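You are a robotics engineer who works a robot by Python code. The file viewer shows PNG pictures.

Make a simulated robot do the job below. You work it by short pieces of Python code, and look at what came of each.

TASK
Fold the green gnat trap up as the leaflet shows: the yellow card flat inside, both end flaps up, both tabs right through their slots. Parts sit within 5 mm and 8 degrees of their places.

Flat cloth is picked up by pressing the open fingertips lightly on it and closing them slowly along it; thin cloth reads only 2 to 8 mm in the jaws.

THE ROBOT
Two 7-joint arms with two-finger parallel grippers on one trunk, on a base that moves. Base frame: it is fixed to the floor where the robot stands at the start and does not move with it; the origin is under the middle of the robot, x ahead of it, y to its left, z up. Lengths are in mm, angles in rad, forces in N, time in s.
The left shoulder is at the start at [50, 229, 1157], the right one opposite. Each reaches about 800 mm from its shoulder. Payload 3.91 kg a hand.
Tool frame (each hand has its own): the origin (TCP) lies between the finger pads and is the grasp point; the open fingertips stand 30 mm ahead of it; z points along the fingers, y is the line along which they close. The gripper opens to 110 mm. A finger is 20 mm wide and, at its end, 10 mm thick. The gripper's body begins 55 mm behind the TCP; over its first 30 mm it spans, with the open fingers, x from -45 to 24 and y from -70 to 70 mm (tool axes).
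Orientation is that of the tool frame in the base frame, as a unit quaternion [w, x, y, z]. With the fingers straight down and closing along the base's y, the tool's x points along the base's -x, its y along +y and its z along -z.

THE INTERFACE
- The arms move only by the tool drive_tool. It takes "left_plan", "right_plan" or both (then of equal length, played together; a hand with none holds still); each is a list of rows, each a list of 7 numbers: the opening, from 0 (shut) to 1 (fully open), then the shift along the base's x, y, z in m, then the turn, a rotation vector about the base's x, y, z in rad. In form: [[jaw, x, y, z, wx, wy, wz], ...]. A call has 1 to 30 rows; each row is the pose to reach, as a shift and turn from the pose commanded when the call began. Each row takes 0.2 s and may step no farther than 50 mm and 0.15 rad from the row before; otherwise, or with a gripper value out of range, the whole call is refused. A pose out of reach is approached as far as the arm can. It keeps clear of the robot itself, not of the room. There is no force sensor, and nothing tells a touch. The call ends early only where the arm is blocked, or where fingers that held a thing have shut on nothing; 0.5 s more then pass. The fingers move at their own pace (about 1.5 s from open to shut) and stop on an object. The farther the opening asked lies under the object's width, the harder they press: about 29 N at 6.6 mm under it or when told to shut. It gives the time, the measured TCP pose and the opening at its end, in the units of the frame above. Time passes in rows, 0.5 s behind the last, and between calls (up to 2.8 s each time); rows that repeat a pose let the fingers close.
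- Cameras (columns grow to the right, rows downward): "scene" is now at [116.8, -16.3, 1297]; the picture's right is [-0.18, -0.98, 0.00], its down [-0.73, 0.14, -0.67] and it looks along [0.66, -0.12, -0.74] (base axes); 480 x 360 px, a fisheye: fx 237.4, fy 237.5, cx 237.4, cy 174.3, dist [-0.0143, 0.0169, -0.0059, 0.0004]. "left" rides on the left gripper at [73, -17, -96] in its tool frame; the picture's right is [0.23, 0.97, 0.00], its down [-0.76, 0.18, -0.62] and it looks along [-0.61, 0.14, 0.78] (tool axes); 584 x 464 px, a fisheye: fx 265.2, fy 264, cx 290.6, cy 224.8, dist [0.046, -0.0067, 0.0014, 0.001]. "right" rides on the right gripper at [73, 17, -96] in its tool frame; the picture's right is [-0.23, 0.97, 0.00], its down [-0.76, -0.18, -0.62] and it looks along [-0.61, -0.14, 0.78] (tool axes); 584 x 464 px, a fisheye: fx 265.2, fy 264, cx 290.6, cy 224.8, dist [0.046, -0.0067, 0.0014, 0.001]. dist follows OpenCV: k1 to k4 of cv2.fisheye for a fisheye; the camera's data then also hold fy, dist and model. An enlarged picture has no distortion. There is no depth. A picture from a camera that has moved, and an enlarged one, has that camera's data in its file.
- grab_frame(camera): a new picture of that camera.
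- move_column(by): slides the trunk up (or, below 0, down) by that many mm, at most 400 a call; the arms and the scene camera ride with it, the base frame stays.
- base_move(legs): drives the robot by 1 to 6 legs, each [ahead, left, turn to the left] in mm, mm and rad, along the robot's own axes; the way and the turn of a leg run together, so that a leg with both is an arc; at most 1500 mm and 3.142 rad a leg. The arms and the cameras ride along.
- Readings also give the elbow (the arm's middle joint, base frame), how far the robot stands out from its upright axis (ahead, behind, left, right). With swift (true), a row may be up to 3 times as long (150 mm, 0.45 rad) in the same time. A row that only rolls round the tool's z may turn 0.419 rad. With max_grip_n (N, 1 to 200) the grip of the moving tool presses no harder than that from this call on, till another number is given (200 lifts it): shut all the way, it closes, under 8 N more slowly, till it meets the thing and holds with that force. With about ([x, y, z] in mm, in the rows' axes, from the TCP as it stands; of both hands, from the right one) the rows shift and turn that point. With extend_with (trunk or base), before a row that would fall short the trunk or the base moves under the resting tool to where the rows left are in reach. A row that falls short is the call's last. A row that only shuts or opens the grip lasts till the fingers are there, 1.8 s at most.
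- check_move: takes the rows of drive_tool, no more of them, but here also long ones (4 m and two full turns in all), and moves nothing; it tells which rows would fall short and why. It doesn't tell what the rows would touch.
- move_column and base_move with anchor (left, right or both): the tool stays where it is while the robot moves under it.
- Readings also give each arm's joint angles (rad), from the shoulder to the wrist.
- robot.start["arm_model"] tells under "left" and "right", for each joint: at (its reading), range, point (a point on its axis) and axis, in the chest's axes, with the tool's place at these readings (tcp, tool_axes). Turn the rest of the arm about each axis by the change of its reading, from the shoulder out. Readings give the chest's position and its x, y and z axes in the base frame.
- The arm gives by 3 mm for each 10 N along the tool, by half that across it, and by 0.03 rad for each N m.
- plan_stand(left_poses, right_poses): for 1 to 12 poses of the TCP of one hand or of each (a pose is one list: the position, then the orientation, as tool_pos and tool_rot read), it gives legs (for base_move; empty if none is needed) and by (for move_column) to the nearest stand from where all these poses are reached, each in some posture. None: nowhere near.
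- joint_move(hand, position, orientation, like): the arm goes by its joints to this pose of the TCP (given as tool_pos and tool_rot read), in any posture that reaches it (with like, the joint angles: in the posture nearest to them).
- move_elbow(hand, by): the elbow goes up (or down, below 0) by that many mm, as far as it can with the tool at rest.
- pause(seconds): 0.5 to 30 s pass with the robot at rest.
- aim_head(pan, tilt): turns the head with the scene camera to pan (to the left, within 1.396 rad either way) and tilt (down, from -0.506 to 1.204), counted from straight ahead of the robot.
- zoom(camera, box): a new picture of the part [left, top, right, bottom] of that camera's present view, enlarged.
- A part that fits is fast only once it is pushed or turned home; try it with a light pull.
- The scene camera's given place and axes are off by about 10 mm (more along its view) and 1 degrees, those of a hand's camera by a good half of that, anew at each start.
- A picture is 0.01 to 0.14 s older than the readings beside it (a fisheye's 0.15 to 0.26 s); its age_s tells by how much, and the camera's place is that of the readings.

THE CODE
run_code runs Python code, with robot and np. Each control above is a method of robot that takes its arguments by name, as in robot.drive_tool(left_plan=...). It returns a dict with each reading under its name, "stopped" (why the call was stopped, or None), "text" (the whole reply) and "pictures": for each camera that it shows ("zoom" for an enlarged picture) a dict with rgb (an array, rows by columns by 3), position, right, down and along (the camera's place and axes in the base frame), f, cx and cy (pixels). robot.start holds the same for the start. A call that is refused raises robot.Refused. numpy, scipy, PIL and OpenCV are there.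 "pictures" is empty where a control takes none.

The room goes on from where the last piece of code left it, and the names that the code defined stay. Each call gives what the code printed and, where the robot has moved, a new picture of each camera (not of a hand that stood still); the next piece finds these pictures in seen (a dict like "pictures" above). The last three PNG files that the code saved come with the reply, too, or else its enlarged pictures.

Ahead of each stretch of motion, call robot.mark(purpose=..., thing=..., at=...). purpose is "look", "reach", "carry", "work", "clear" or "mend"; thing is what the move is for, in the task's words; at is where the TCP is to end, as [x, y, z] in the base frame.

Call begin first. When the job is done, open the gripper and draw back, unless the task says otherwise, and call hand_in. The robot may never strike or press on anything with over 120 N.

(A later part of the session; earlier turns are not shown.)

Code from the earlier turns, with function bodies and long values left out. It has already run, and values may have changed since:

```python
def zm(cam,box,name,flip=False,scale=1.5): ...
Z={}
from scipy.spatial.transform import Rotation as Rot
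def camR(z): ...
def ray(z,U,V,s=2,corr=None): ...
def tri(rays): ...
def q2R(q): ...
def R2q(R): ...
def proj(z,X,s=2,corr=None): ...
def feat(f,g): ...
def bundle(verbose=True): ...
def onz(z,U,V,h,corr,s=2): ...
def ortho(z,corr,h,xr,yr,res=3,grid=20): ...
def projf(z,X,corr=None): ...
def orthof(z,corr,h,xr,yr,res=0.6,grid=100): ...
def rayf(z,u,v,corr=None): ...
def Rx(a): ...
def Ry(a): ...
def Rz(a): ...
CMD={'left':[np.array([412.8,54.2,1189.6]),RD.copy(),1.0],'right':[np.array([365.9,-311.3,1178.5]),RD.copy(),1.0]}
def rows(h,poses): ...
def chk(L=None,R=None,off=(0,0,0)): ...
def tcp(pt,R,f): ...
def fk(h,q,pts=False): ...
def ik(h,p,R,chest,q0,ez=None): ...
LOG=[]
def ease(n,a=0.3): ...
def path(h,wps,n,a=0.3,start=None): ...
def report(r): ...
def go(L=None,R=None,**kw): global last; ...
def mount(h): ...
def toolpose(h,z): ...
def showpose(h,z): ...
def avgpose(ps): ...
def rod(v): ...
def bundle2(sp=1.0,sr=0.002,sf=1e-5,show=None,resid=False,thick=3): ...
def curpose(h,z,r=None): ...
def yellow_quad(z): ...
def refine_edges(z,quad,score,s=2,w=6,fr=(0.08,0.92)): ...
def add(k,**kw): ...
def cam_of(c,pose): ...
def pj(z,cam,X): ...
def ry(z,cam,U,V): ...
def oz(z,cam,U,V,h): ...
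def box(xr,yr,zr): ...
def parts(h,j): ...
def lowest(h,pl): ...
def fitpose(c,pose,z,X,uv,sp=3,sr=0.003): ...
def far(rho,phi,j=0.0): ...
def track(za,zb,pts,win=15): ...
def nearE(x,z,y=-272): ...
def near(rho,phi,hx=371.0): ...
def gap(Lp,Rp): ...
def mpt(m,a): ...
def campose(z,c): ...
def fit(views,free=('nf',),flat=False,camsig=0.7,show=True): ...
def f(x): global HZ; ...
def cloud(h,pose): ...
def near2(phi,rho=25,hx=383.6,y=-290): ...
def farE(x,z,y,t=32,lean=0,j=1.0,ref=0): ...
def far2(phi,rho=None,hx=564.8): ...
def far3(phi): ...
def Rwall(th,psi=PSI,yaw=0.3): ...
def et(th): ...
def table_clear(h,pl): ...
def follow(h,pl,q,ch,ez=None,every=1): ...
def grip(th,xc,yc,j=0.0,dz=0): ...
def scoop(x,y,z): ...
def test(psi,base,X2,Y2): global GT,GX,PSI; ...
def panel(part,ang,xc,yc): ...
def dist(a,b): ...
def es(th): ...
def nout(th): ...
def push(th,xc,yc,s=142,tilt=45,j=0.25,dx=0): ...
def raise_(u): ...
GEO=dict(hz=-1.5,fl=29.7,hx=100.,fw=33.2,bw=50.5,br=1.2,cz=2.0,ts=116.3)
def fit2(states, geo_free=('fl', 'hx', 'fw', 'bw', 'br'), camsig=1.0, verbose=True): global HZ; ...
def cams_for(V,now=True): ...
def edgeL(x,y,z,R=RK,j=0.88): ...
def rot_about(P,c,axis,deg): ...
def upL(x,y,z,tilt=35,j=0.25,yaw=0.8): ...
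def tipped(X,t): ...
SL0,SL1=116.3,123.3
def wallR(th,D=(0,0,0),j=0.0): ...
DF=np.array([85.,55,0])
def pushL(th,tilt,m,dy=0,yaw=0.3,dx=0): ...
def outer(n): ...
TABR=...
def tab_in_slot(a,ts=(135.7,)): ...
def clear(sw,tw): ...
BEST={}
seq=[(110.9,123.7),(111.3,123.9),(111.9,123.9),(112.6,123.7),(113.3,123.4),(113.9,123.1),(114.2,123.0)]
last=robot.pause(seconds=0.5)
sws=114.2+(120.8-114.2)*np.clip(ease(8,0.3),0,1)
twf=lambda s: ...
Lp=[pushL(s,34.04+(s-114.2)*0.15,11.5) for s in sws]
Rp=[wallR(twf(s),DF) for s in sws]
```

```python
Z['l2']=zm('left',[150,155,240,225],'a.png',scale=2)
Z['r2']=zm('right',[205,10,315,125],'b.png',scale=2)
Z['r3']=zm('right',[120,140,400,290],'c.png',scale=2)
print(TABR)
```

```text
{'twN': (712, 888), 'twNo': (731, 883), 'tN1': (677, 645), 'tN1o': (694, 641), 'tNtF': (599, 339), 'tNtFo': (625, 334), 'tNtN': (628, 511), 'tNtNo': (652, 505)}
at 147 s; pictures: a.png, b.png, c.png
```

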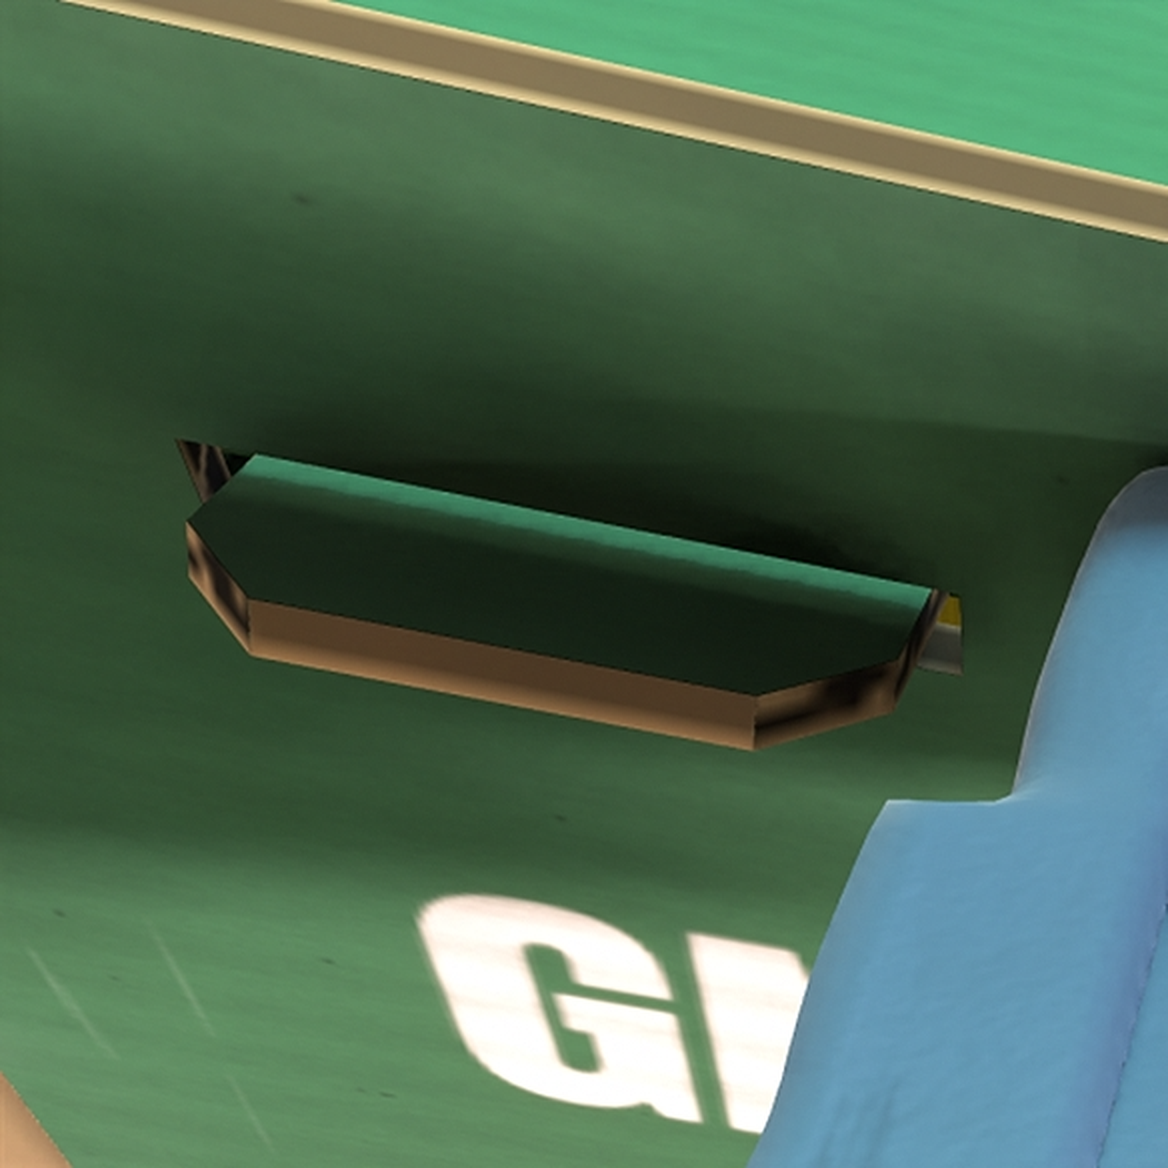

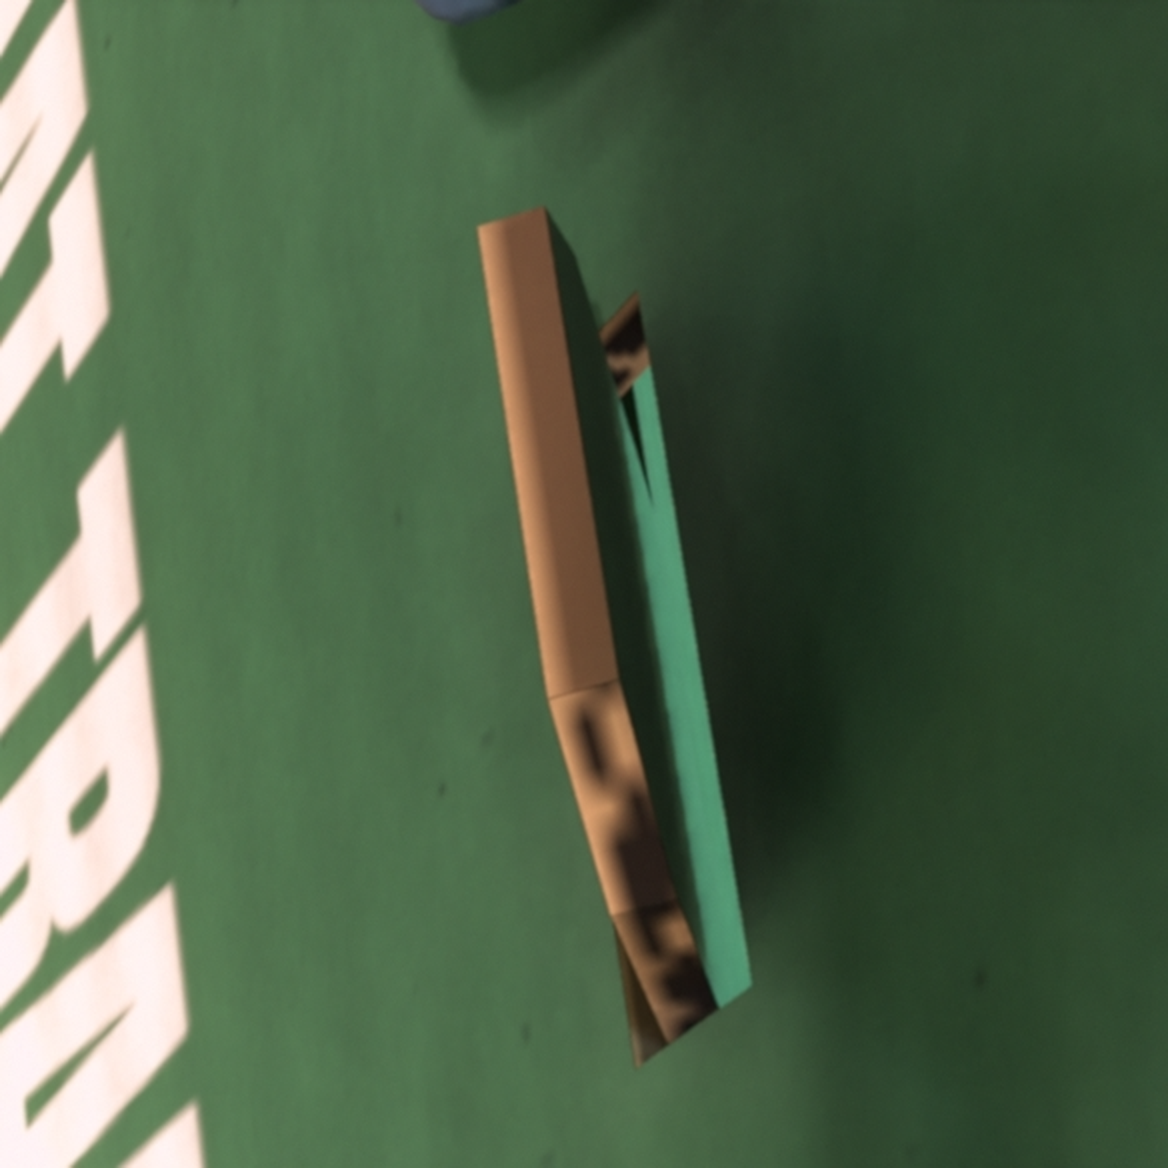

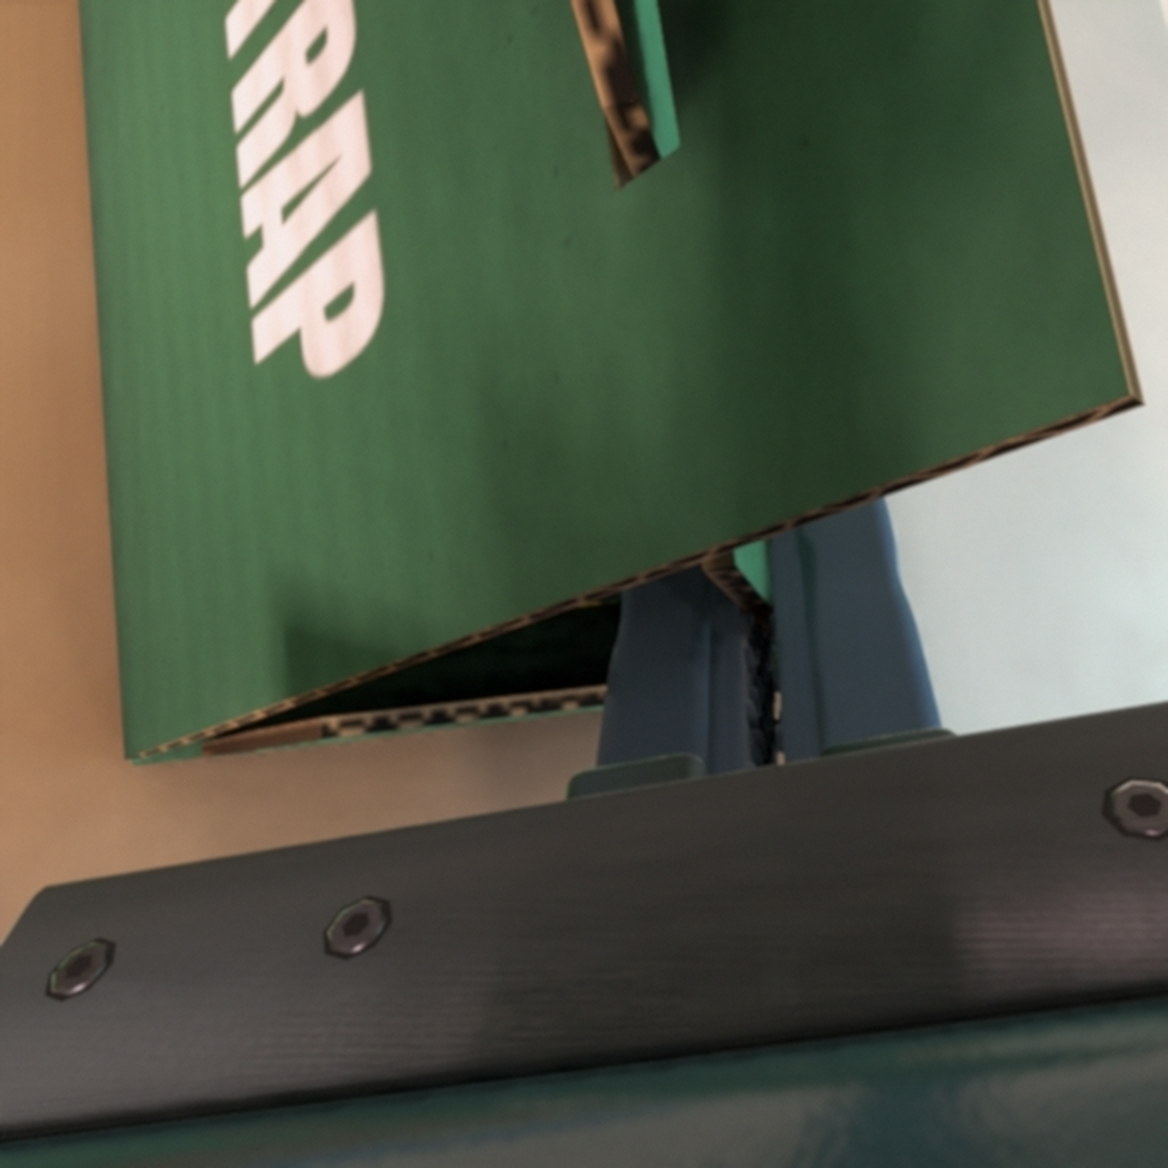

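```python
V={'l1':(2,{outer('swF'):(55,628),'swF':(63,619),('sw',99.3,0,-3):(271,922),('tw',99.3,0,-3):(323,633)}),
   'l2':(2,{('tw',61.1,135.7,-3):(249,600),('tw',38.7,135.7,-3):(756,695),('tw',61.1,135.7,0):(252,656),('tw',38.7,135.7,0):(754,750),outer('sF1'):(176,438),outer('sF4'):(960,596),outer('sF3'):(963,675)}),
   'r2':(2,{'tNtF':(478,227),'tNtFo':(544,207),'tNtN':(550,698),'tNtNo':(618,680),outer('sN1'):(637,291),outer('sN4'):(751,985),outer('sN3'):(637,1068)}),
   'r3':(2,{outer('swN'):(1130,397),'swN':(1143,403),('sw',-99.3,0,-3):(127,758)}),
   'r1':(2,{('sw',99.3,0,-3):(168,250)}),
   's1':(2,{outer('swF'):(496,94),outer('swN'):(703,615),('sw',99.3,0,-3):(244,501)})}
out,g=fit2([(V,cams_for(V),dict(x=552.8,y=-335.6,yaw=0.,sw=119.,tw=120.5,rx=0.,z=864.))],geo_free=())
a=out[0]; tab_in_slot(a,ts=(135.7,122,120,116.7))
out,g=fit2([(V,cams_for(V),dict(x=552.8,y=-335.6,yaw=0.,sw=119.,tw=120.5))],geo_free=())
a=out[0]; tab_in_slot(a,ts=(135.7,122,120,116.7))
```

```text
{} rms 1.68
x 551.7±0.8, y -337.0±1.0, yaw 0.1±0.1, sw 118.5±0.1, tw 121.5±0.1, rx 0.9±0.2, z 866.1±0.8
   dcam {'l': [0.1, 0.6, 0.1, -0.0, 1.1, -1.0], 'r': [-0.7, -0.8, -0.5, 1.3, 2.0, 0.9], 's': [0.5, 0.1, 0.4, -0.9, -0.0, -0.1]}
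[(('l1', ('tw', 99.3, 0, -3)), [2.1, -3.6]), (('l2', ('tw', 61.1, 135.7, -3)), [-1.2, -2.2]), (('l2', ('tw', 38.7, 135.7, -3)), [5.5, 0.4]), (('l2', ('tw', 38.7, 135.7, 0)), [4.7, 1.6]), (('l2', ('sw', 67.7, 123.3, -3)), [1.9, 1.5]), (('r2', 'tNtFo'), [1.0, -2.1]), (('r2', 'tNtN'), [-1.4, 5.7]), (('r2', 'tNtNo'), [1.6, 3.9]), (('r2', ('sw', -32.3, 123.3, -3)), [-0.4, 2.6]), (('r3', ('sw', -99.3, 151.8, -3)), [0.2, -3.9]), (('r3', 'swN'), [1.9, -1.5])]
t 135.7 face 0 s 124.1 depth past inner face 13.8
t 135.7 face -3 s 126.7 depth past inner face 12.3
t 122 face 0 s 117.2 depth past inner face 2.0
t 122 face -3 s 119.8 depth past inner face 0.5
t 120 face 0 s 116.2 depth past inner face 0.2
t 120 face -3 s 118.8 depth past inner face -1.3
t 116.7 face 0 s 114.5 depth past inner face -2.6
t 116.7 face -3 s 117.1 depth past inner face -4.1
{} rms 1.87
x 551.7±0.8, y -339.4±0.9, yaw 0.1±0.1, sw 118.5±0.1, tw 121.4±0.1
   dcam {'l': [0.2, 0.5, -1.7, -4.2, 1.7, -0.2], 'r': [-0.6, -0.8, -3.0, -11.0, 2.2, 1.1], 's': [0.4, 0.2, -0.1, -2.1, 2.3, -0.6]}
[(('l1', ('sw', 99.3, 0, -3)), [2.2, -1.0]), (('l1', ('tw', 99.3, 0, -3)), [2.0, -5.3]), (('l2', ('tw', 61.1, 135.7, -3)), [-1.2, -1.8]), (('l2', ('tw', 38.7, 135.7, -3)), [5.1, 0.7]), (('l2', ('tw', 38.7, 135.7, 0)), [4.4, 1.7]), (('l2', ('sw', 67.7, 123.3, -3)), [2.4, 1.3]), (('l2', ('sw', 32.3, 116.3, -3)), [-1.6, -1.7]), (('r2', 'tNtFo'), [1.0, -3.2]), (('r2', 'tNtN'), [-1.2, 5.0]), (('r2', 'tNtNo'), [1.8, 3.2]), (('r2', ('sw', -32.3, 123.3, -3)), [-0.7, 2.8]), (('r3', ('sw', -99.3, 151.8, -3)), [-0.1, -3.8]), (('r3', 'swN'), [1.7, -1.4]), (('s1', ('sw', 99.3, 0, -3)), [2.7, 1.8])]
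t 135.7 face 0 s 124.2 depth past inner face 13.9
t 135.7 face -3 s 126.8 depth past inner face 12.4
t 122 face 0 s 117.3 depth past inner face 2.0
t 122 face -3 s 119.9 depth past inner face 0.5
t 120 face 0 s 116.3 depth past inner face 0.3
t 120 face -3 s 118.9 depth past inner face -1.2
t 116.7 face 0 s 114.7 depth past inner face -2.6
t 116.7 face -3 s 117.3 depth past inner face -4.1
at 147 s; pictures: none, as the robot has not moved
```

```python
np.set_printoptions(precision=2,suppress=True)
for r,c in LOG[-5:]:
    for h in ('left','right'):
        p=np.array(r[h+'_tool_pos']); R=q2R(r[h+'_tool_rot'])
        print(h,'cmd',c[h][0],'read-cmd',p-c[h][0],'rot',np.degrees(Rot.from_matrix(R@c[h][1].T).as_rotvec()),'w',r[h+'_gripper_width'])
    print()
print(last['text'])
for k in ('l1','l2'): print(k,toolpose('left',Z[k])[0]-CMD['left'][0])
for k in ('r1','r2','r3'): print(k,toolpose('right',Z[k])[0]-CMD['right'][0])
```

```text
left cmd [ 552.15 -192.93 1011.43] read-cmd [-0.15  0.73  1.07] rot [0.08 0.08 0.02] w 27.4
right cmd [ 460.39 -358.95  925.94] read-cmd [-0.39  1.15  0.56] rot [-0.04 -0.02 -0.26] w 2.2

left cmd [ 552.08 -293.01 1019.63] read-cmd [-0.38  0.51  0.97] rot [ 0.   0.  -0.3] w 27.3
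right cmd [ 460.34 -354.94  923.39] read-cmd [ 0.36 -0.26  0.91] rot [-0.37 -0.14 -0.25] w 2.2

left cmd [ 552.07 -299.49 1014.81] read-cmd [-0.07 -0.41  0.69] rot [-0.03  0.38 -0.16] w 27.4
right cmd [ 460.36 -356.44  924.38] read-cmd [-0.36  1.44  1.32] rot [-0.18 -0.1   0.01] w 2.2

left cmd [ 552.07 -306.51 1010.85] read-cmd [ 0.43 -0.19  0.05] rot [ 0.17  0.23 -0.12] w 27.4
right cmd [ 460.36 -356.76  924.59] read-cmd [-0.16  1.76  1.31] rot [-0.32  0.03 -0.09] w 2.2

left cmd [ 552.07 -320.6  1003.14] read-cmd [-0.57  2.9   2.76] rot [-0.28  0.48 -0.11] w 27.7
right cmd [ 460.41 -360.06  926.58] read-cmd [0.19 0.76 0.82] rot [-0.3  -0.07 -0.19] w 2.2

clock: 146.9
left_tool_pos: [551.5, -317.7, 1005.9]
left_tool_rot: [0.217, 0.676, -0.672, 0.212]
left_gripper_width: 27.7
left_joint angles: [1.536, 0.192, -1.501, 1.286, -1.311, 1.082, -0.541]
left_elbow: [398.4, 48.0, 1147.5]
right_tool_pos: [460.6, -359.3, 927.4]
right_tool_rot: [0.237, 0.887, 0.104, 0.382]
right_gripper_width: 2.2
right_joint angles: [1.696, 0.398, -2.14, 2.238, 0.668, -1.773, -1.415]
right_elbow: [379.5, -554.1, 1180.3]
left joints allow a turn about the tool's z of: [2.443, -4.363]
right joints allow a turn about the tool's z of: [4.887, -1.92]
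trunk travel left (down, up): [-377.0, 126.0]
robot x, y, heading: [45.0, -219.8, -0.007]
stands out: [570.0, 295.0, 331.0, 401.0]
chest position: [39.5, -218.4, 1154.8]
chest axes: [[1.0, -0.0047, 0.0005], [0.0047, 1.0, -0.0004], [-0.0005, 0.0004, 1.0]]
head pan, tilt: [-0.185, 0.836]
l1 [0.12 1.76 1.72]
l2 [0.12 1.76 1.72]
r1 [-0.55  1.71  0.66]
r2 [-0.55  1.71  0.66]
r3 [-0.55  1.71  0.66]
at 147 s; pictures: none, as the robot has not moved
```

```python
p0,R0,j0=CMD['left']; LHOME0=(p0.copy(),R0.copy(),j0)
tgt=(p0+4.0*np.array([0,-0.6,-0.8]),R0,j0)
robot.mark(purpose='work',thing='slot wall over the tabs',at=[float(v) for v in tgt[0]])
go(L=path('left',[tgt],4))
Z['l2']=zm('left',[150,155,240,225],'a.png',scale=2)
Z['r2']=zm('right',[205,10,315,125],'b.png',scale=2)
Z['r3']=zm('right',[120,140,400,290],'c.png',scale=2)
print(toolpose('left',Z['l2'])[0]-CMD['left'][0], toolpose('right',Z['r2'])[0]-CMD['right'][0])
```

```text
left cmd [ 552.07 -323.    999.94] read-cmd [0.23 1.2  4.26] rot [-0.3   0.46 -0.19] w 27.5 q [1.531, 0.185, -1.503, 1.278, -1.316, 1.079, -0.543] elbow [398.3, 47.7, 1145.5]
right cmd [ 460.41 -360.06  926.58] read-cmd [0.29 0.26 0.82] rot [-0.33 -0.03 -0.46] w 2.2 q [1.695, 0.4, -2.138, 2.236, 0.672, -1.773, -1.414] elbow [379.5, -554.1, 1180.3]
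stopped: None t 147.9 chest [39.4, -218.4, 1154.8] [45.0, -219.9, -0.007]
[0.83 1.85 3.64] [-0.41  0.52  0.6 ]
at 148 s; pictures: scene, a.png, b.png, c.png
```

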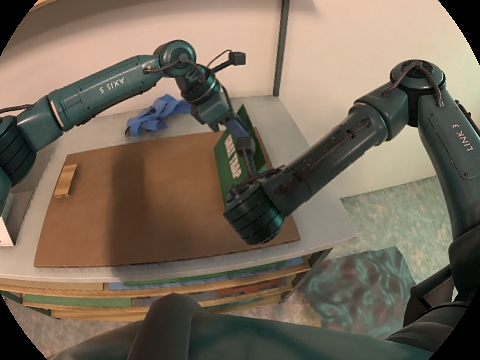

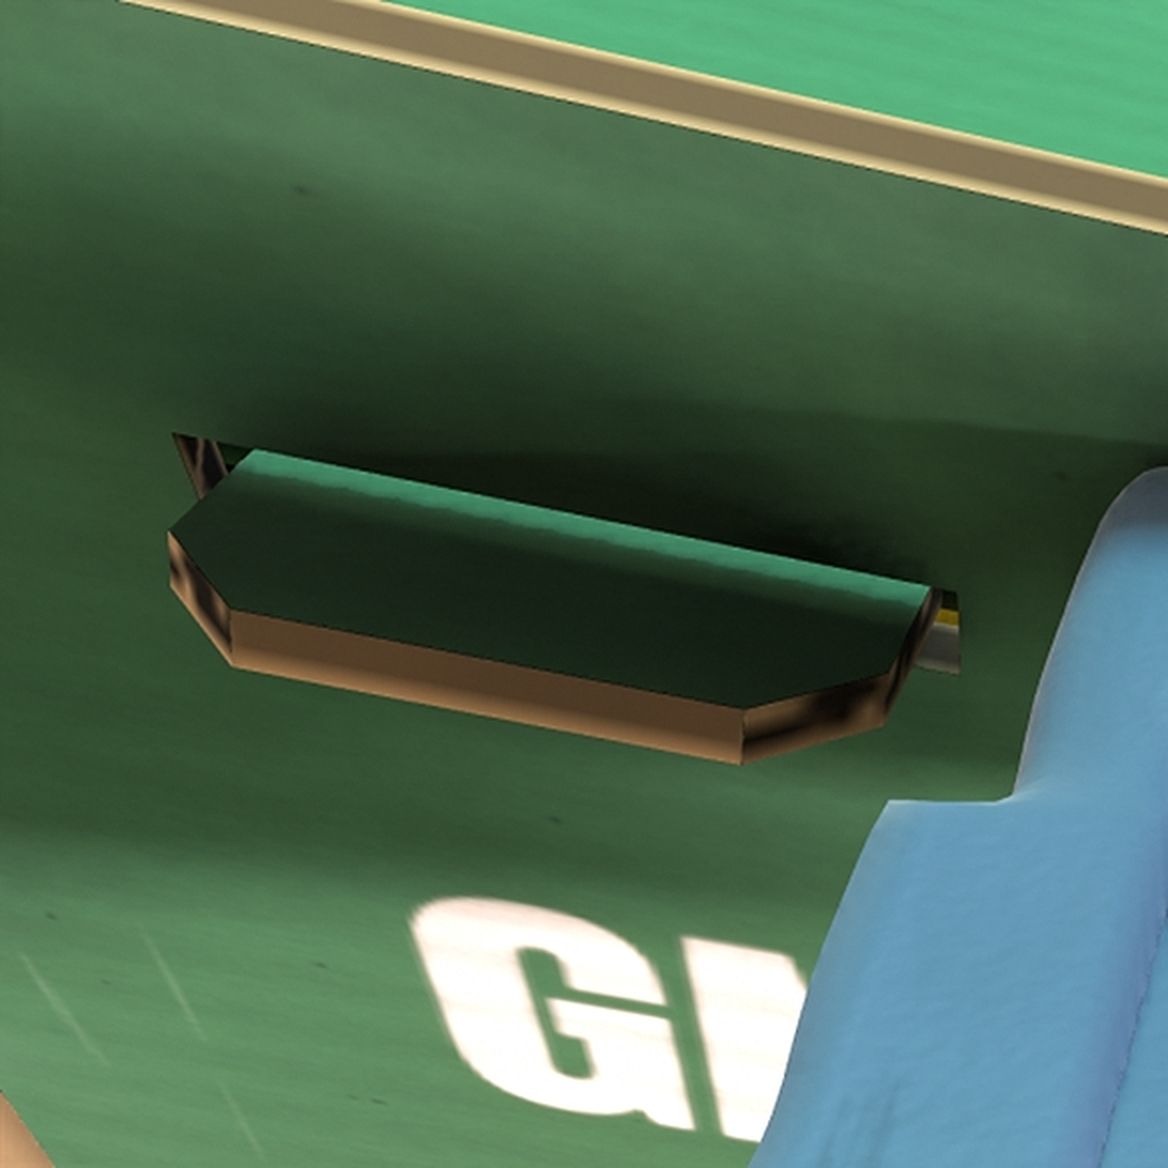

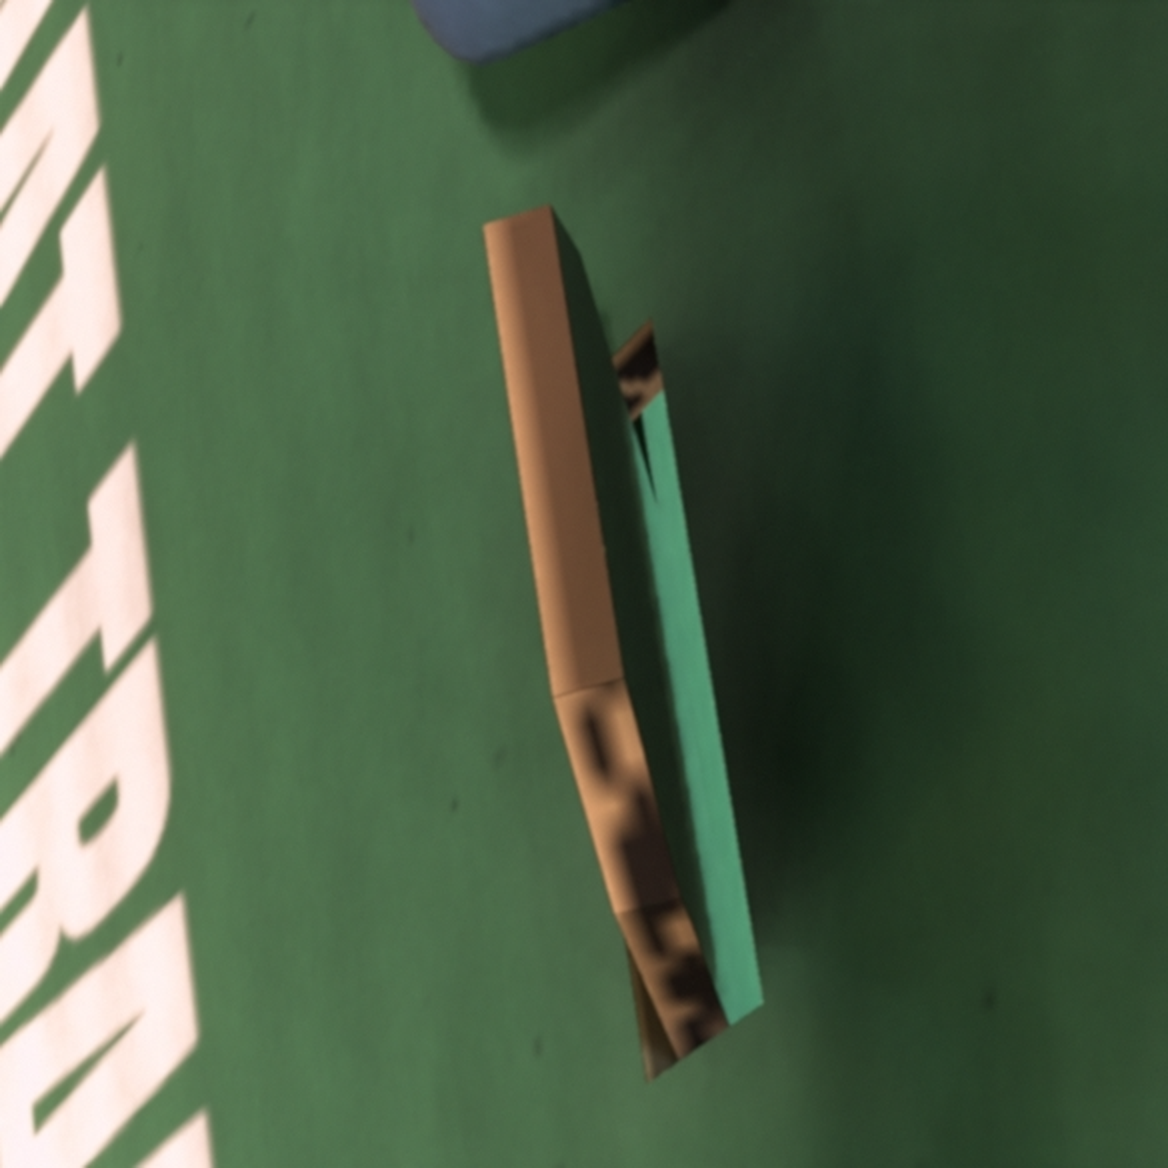

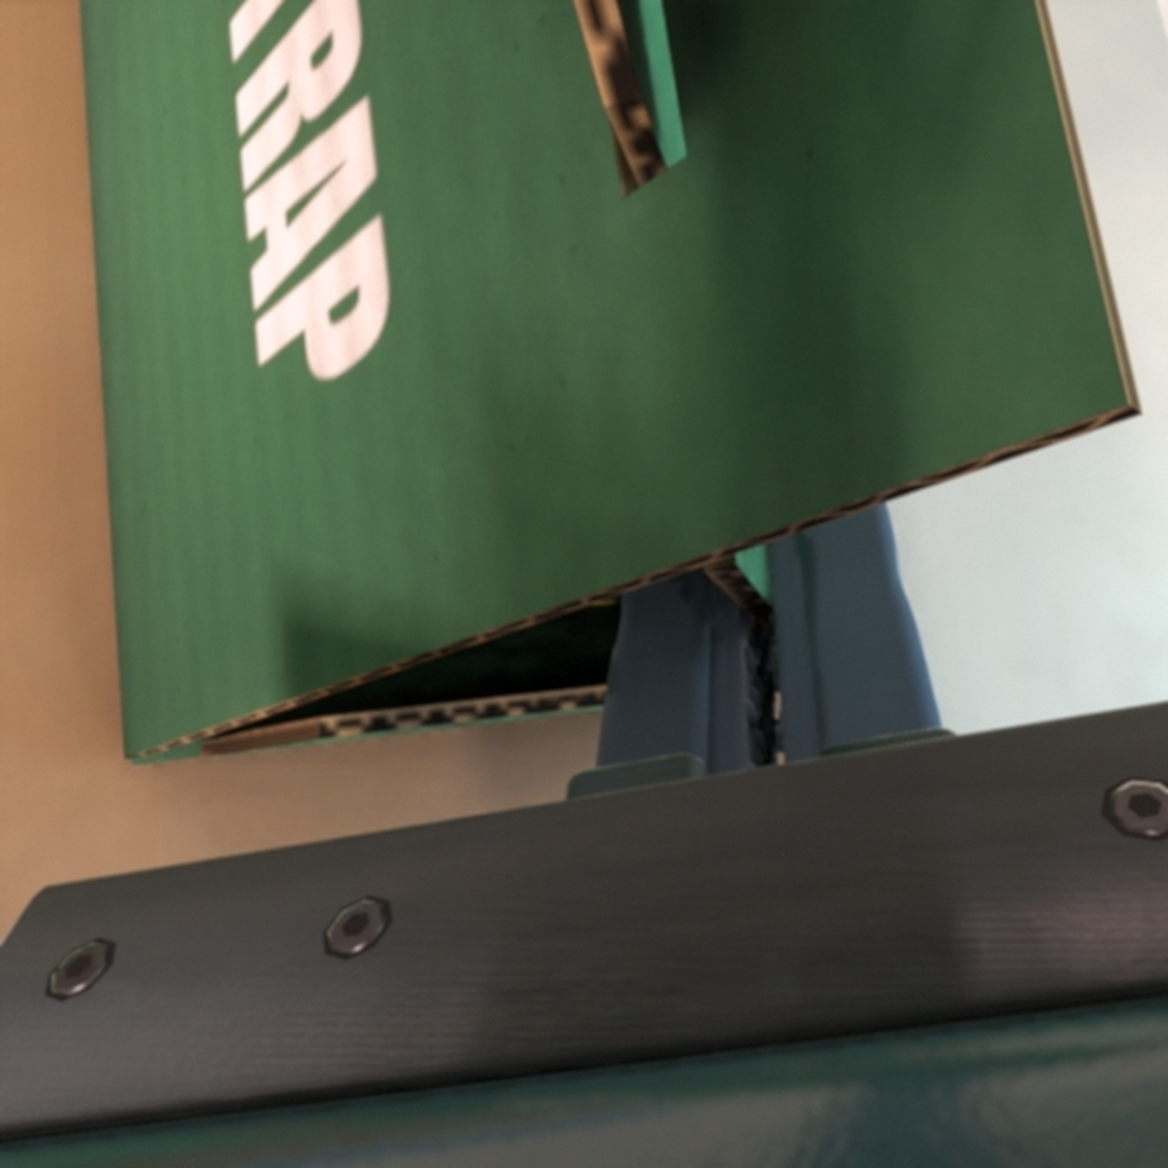

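```python
p0,R0,j0=CMD['left']
tgt=(p0+4.5*np.array([0,-0.65,-0.76]),R0,j0)
robot.mark(purpose='work',thing='slot wall over the tabs',at=[float(v) for v in tgt[0]])
go(L=path('left',[tgt],4))
Z['l2']=zm('left',[150,155,240,225],'a.png',scale=2)
Z['r2']=zm('right',[205,10,315,125],'b.png',scale=2)
Z['r3']=zm('right',[120,140,400,290],'c.png',scale=2)
print(toolpose('left',Z['l2'])[0]-CMD['left'][0], toolpose('right',Z['r2'])[0]-CMD['right'][0])
```

```text
left cmd [ 552.07 -325.92  996.52] read-cmd [0.53 2.62 5.68] rot [-0.46  0.15 -0.09] w 27.1 q [1.531, 0.182, -1.506, 1.281, -1.323, 1.07, -0.536] elbow [397.9, 45.1, 1145.9]
right cmd [ 460.41 -360.06  926.58] read-cmd [-0.31  0.06  1.22] rot [-0.01 -0.02 -0.59] w 2.2 q [1.696, 0.405, -2.138, 2.238, 0.67, -1.77, -1.412] elbow [379.1, -557.0, 1182.5]
stopped: None t 148.9 chest [39.2, -218.7, 1156.6] [45.1, -219.8, -0.007]
[-0.45  3.63  6.01] [-0.08 -0.07 -0.4 ]
at 149 s; pictures: scene, a.png, b.png, c.png
```

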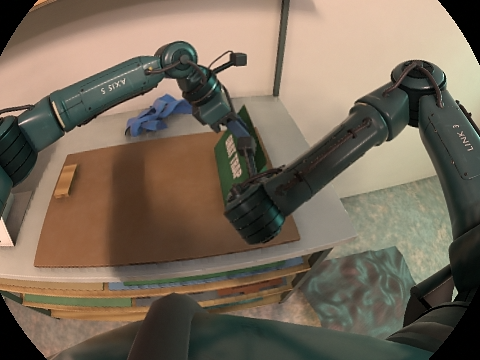

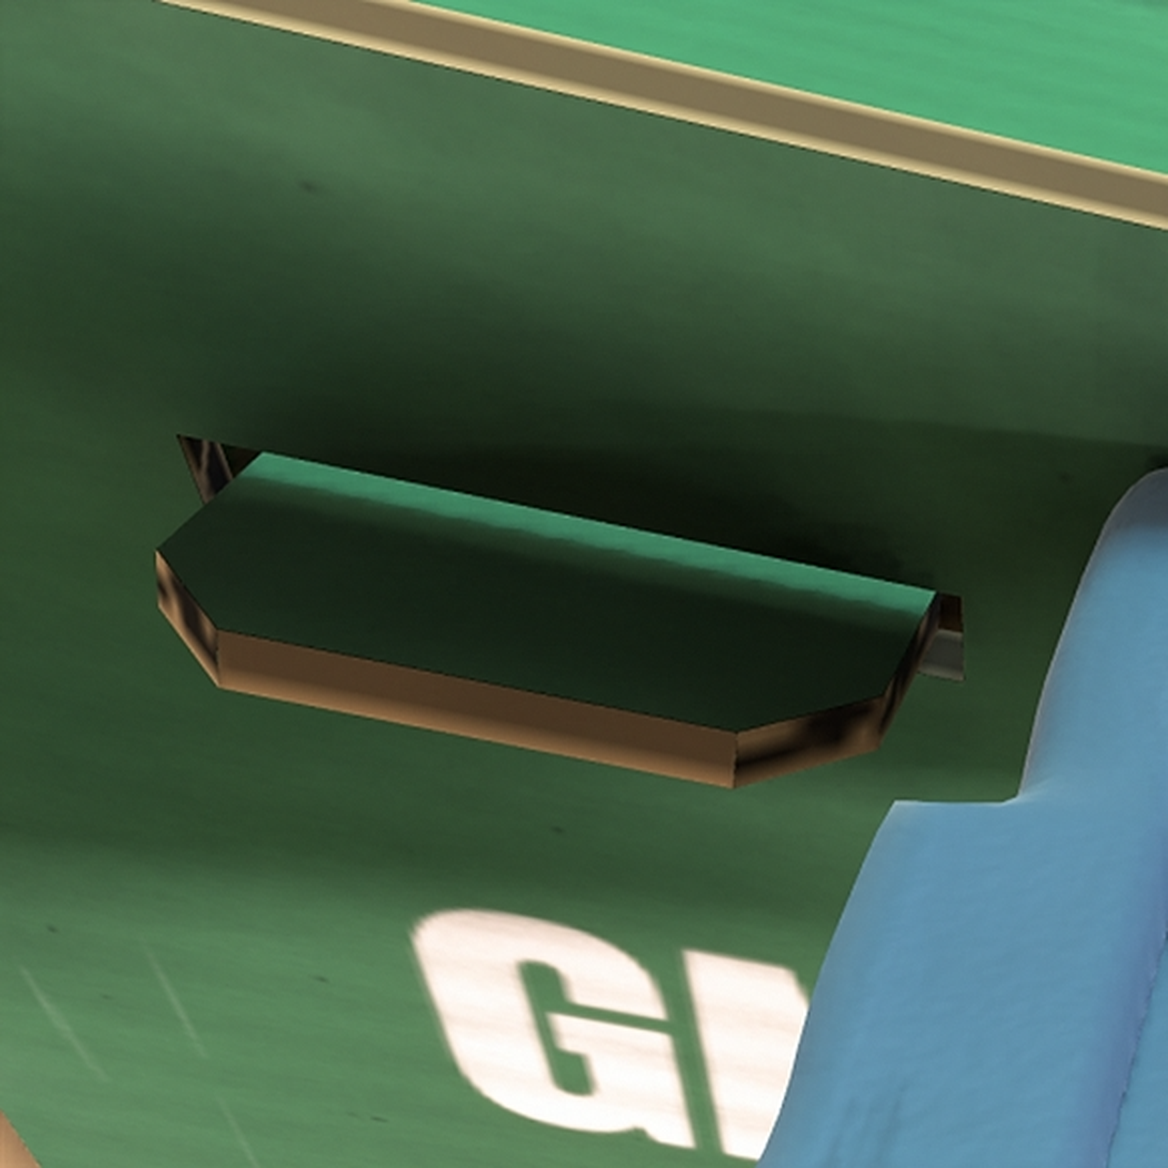

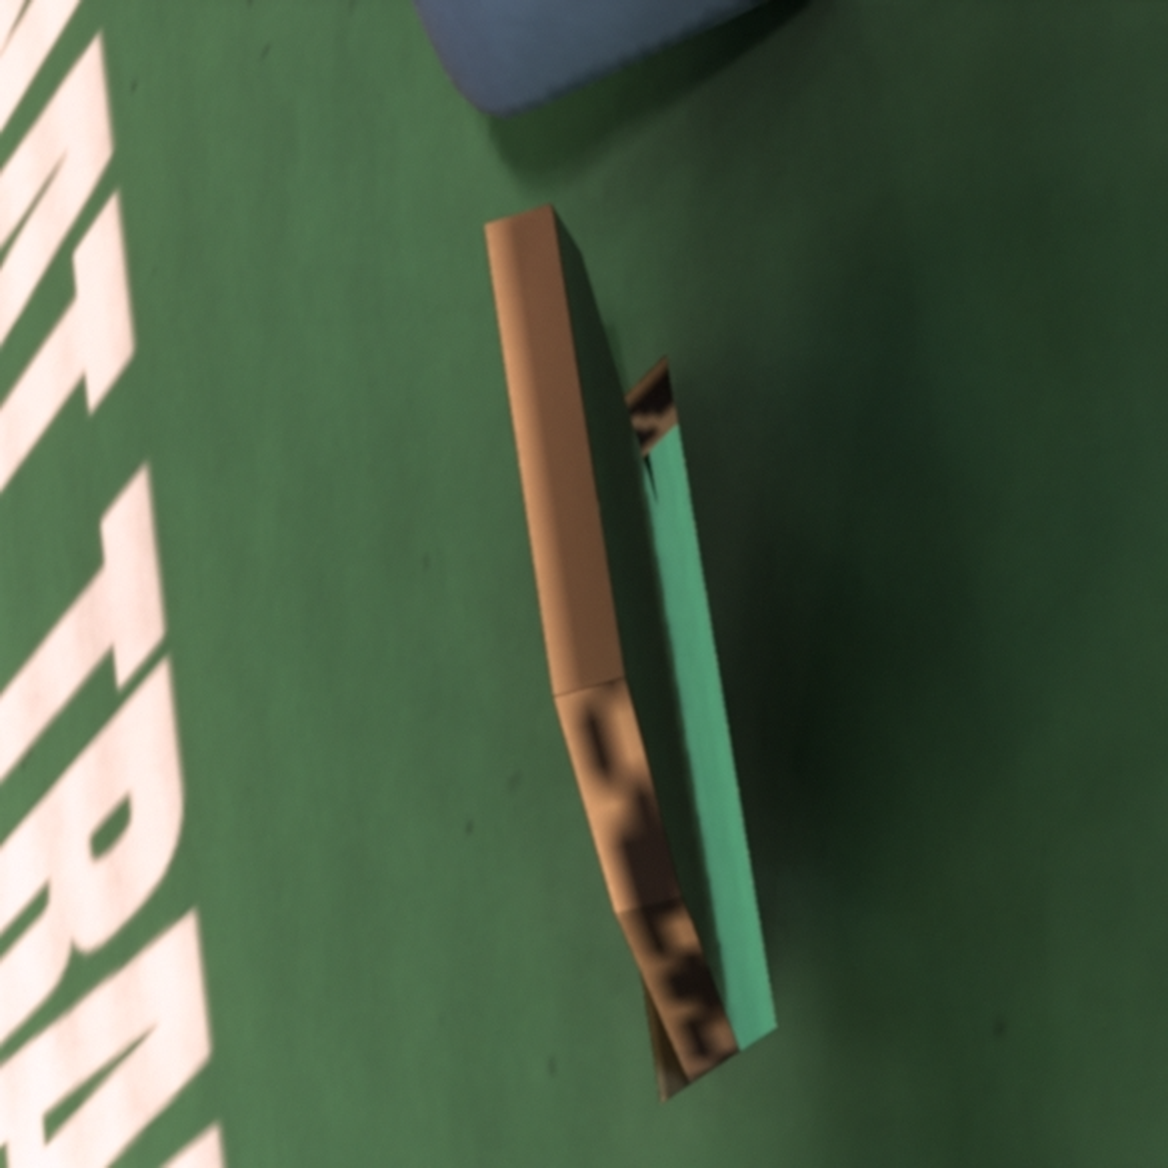

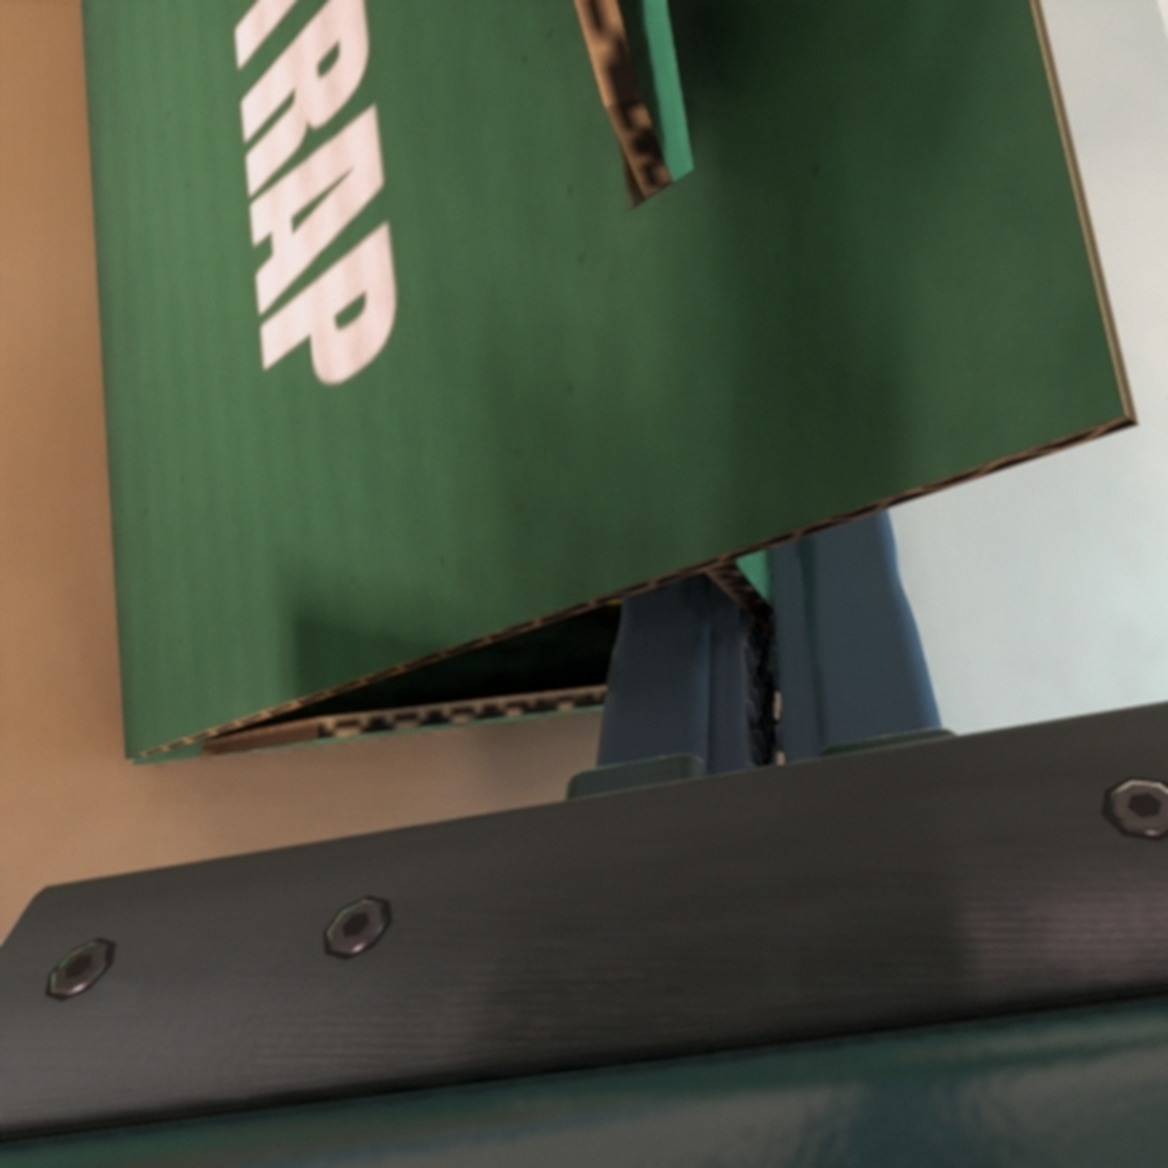

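```python
V={'l2':(2,{('tw',61.1,135.7,-3):(217,630),('tw',38.7,135.7,-3):(737,732),('tw',61.1,135.7,0):(220,687),('tw',38.7,135.7,0):(734,788),outer('sF1'):(177,434),outer('sF4'):(962,597),outer('sF3'):(965,681)}),
   'r2':(2,{'tNtF':(485,225),'tNtFo':(551,205),'tNtN':(555,696),'tNtNo':(624,678),outer('sN1'):(666,355),outer('sN4'):(777,1026),outer('sN3'):(662,1103)}),
   'r3':(2,{outer('swN'):(1125,416),'swN':(1137,423),('sw',-99.3,0,-3):(128,758)})}
out,g=fit2([(V,cams_for(V),dict(x=552.8,y=-335.6,yaw=0.,sw=119.,tw=120.5,rx=0.,z=864.))],geo_free=())
a=out[0]; tab_in_slot(a,ts=(135.7,120,116.7))
Z['r4']=zm('right',[260,180,320,230],'a.png',scale=1.5)
Z['l1']=zm('left',[110,20,470,260],'b.png',scale=2)
Z['s1']=zm('scene',[195,95,285,200],'c.png',scale=2)
```

```text
{} rms 1.78
x 552.3±0.8, y -339.2±1.0, yaw -0.7±0.2, sw 120.2±0.1, tw 120.8±0.1, rx 0.2±0.2, z 865.9±0.8
   dcam {'l': [0.2, 0.5, 0.0, 0.9, -1.4, -2.1], 'r': [-0.2, -0.5, -0.0, -0.6, 1.4, 1.3]}
[(('l2', ('tw', 61.1, 135.7, -3)), [-1.0, -2.5]), (('l2', ('tw', 38.7, 135.7, -3)), [4.9, 0.3]), (('l2', ('tw', 38.7, 135.7, 0)), [4.5, 1.5]), (('l2', ('sw', 67.7, 123.3, -3)), [2.5, 0.4]), (('r2', 'tNtFo'), [1.2, -2.1]), (('r2', 'tNtN'), [-2.0, 5.6]), (('r2', 'tNtNo'), [0.6, 4.0]), (('r2', ('sw', -67.7, 123.3, -3)), [-2.5, 0.5]), (('r3', ('sw', -99.3, 151.8, -3)), [0.3, -2.3]), (('r3', 'swN'), [1.9, -0.8])]
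t 135.7 face 0 s 125.2 depth past inner face 16.6
t 135.7 face -3 s 127.8 depth past inner face 15.2
t 120 face 0 s 117.6 depth past inner face 2.9
t 120 face -3 s 120.2 depth past inner face 1.4
t 116.7 face 0 s 116.0 depth past inner face 0.0
t 116.7 face -3 s 118.6 depth past inner face -1.4
at 149 s; pictures: a.png, b.png, c.png
```

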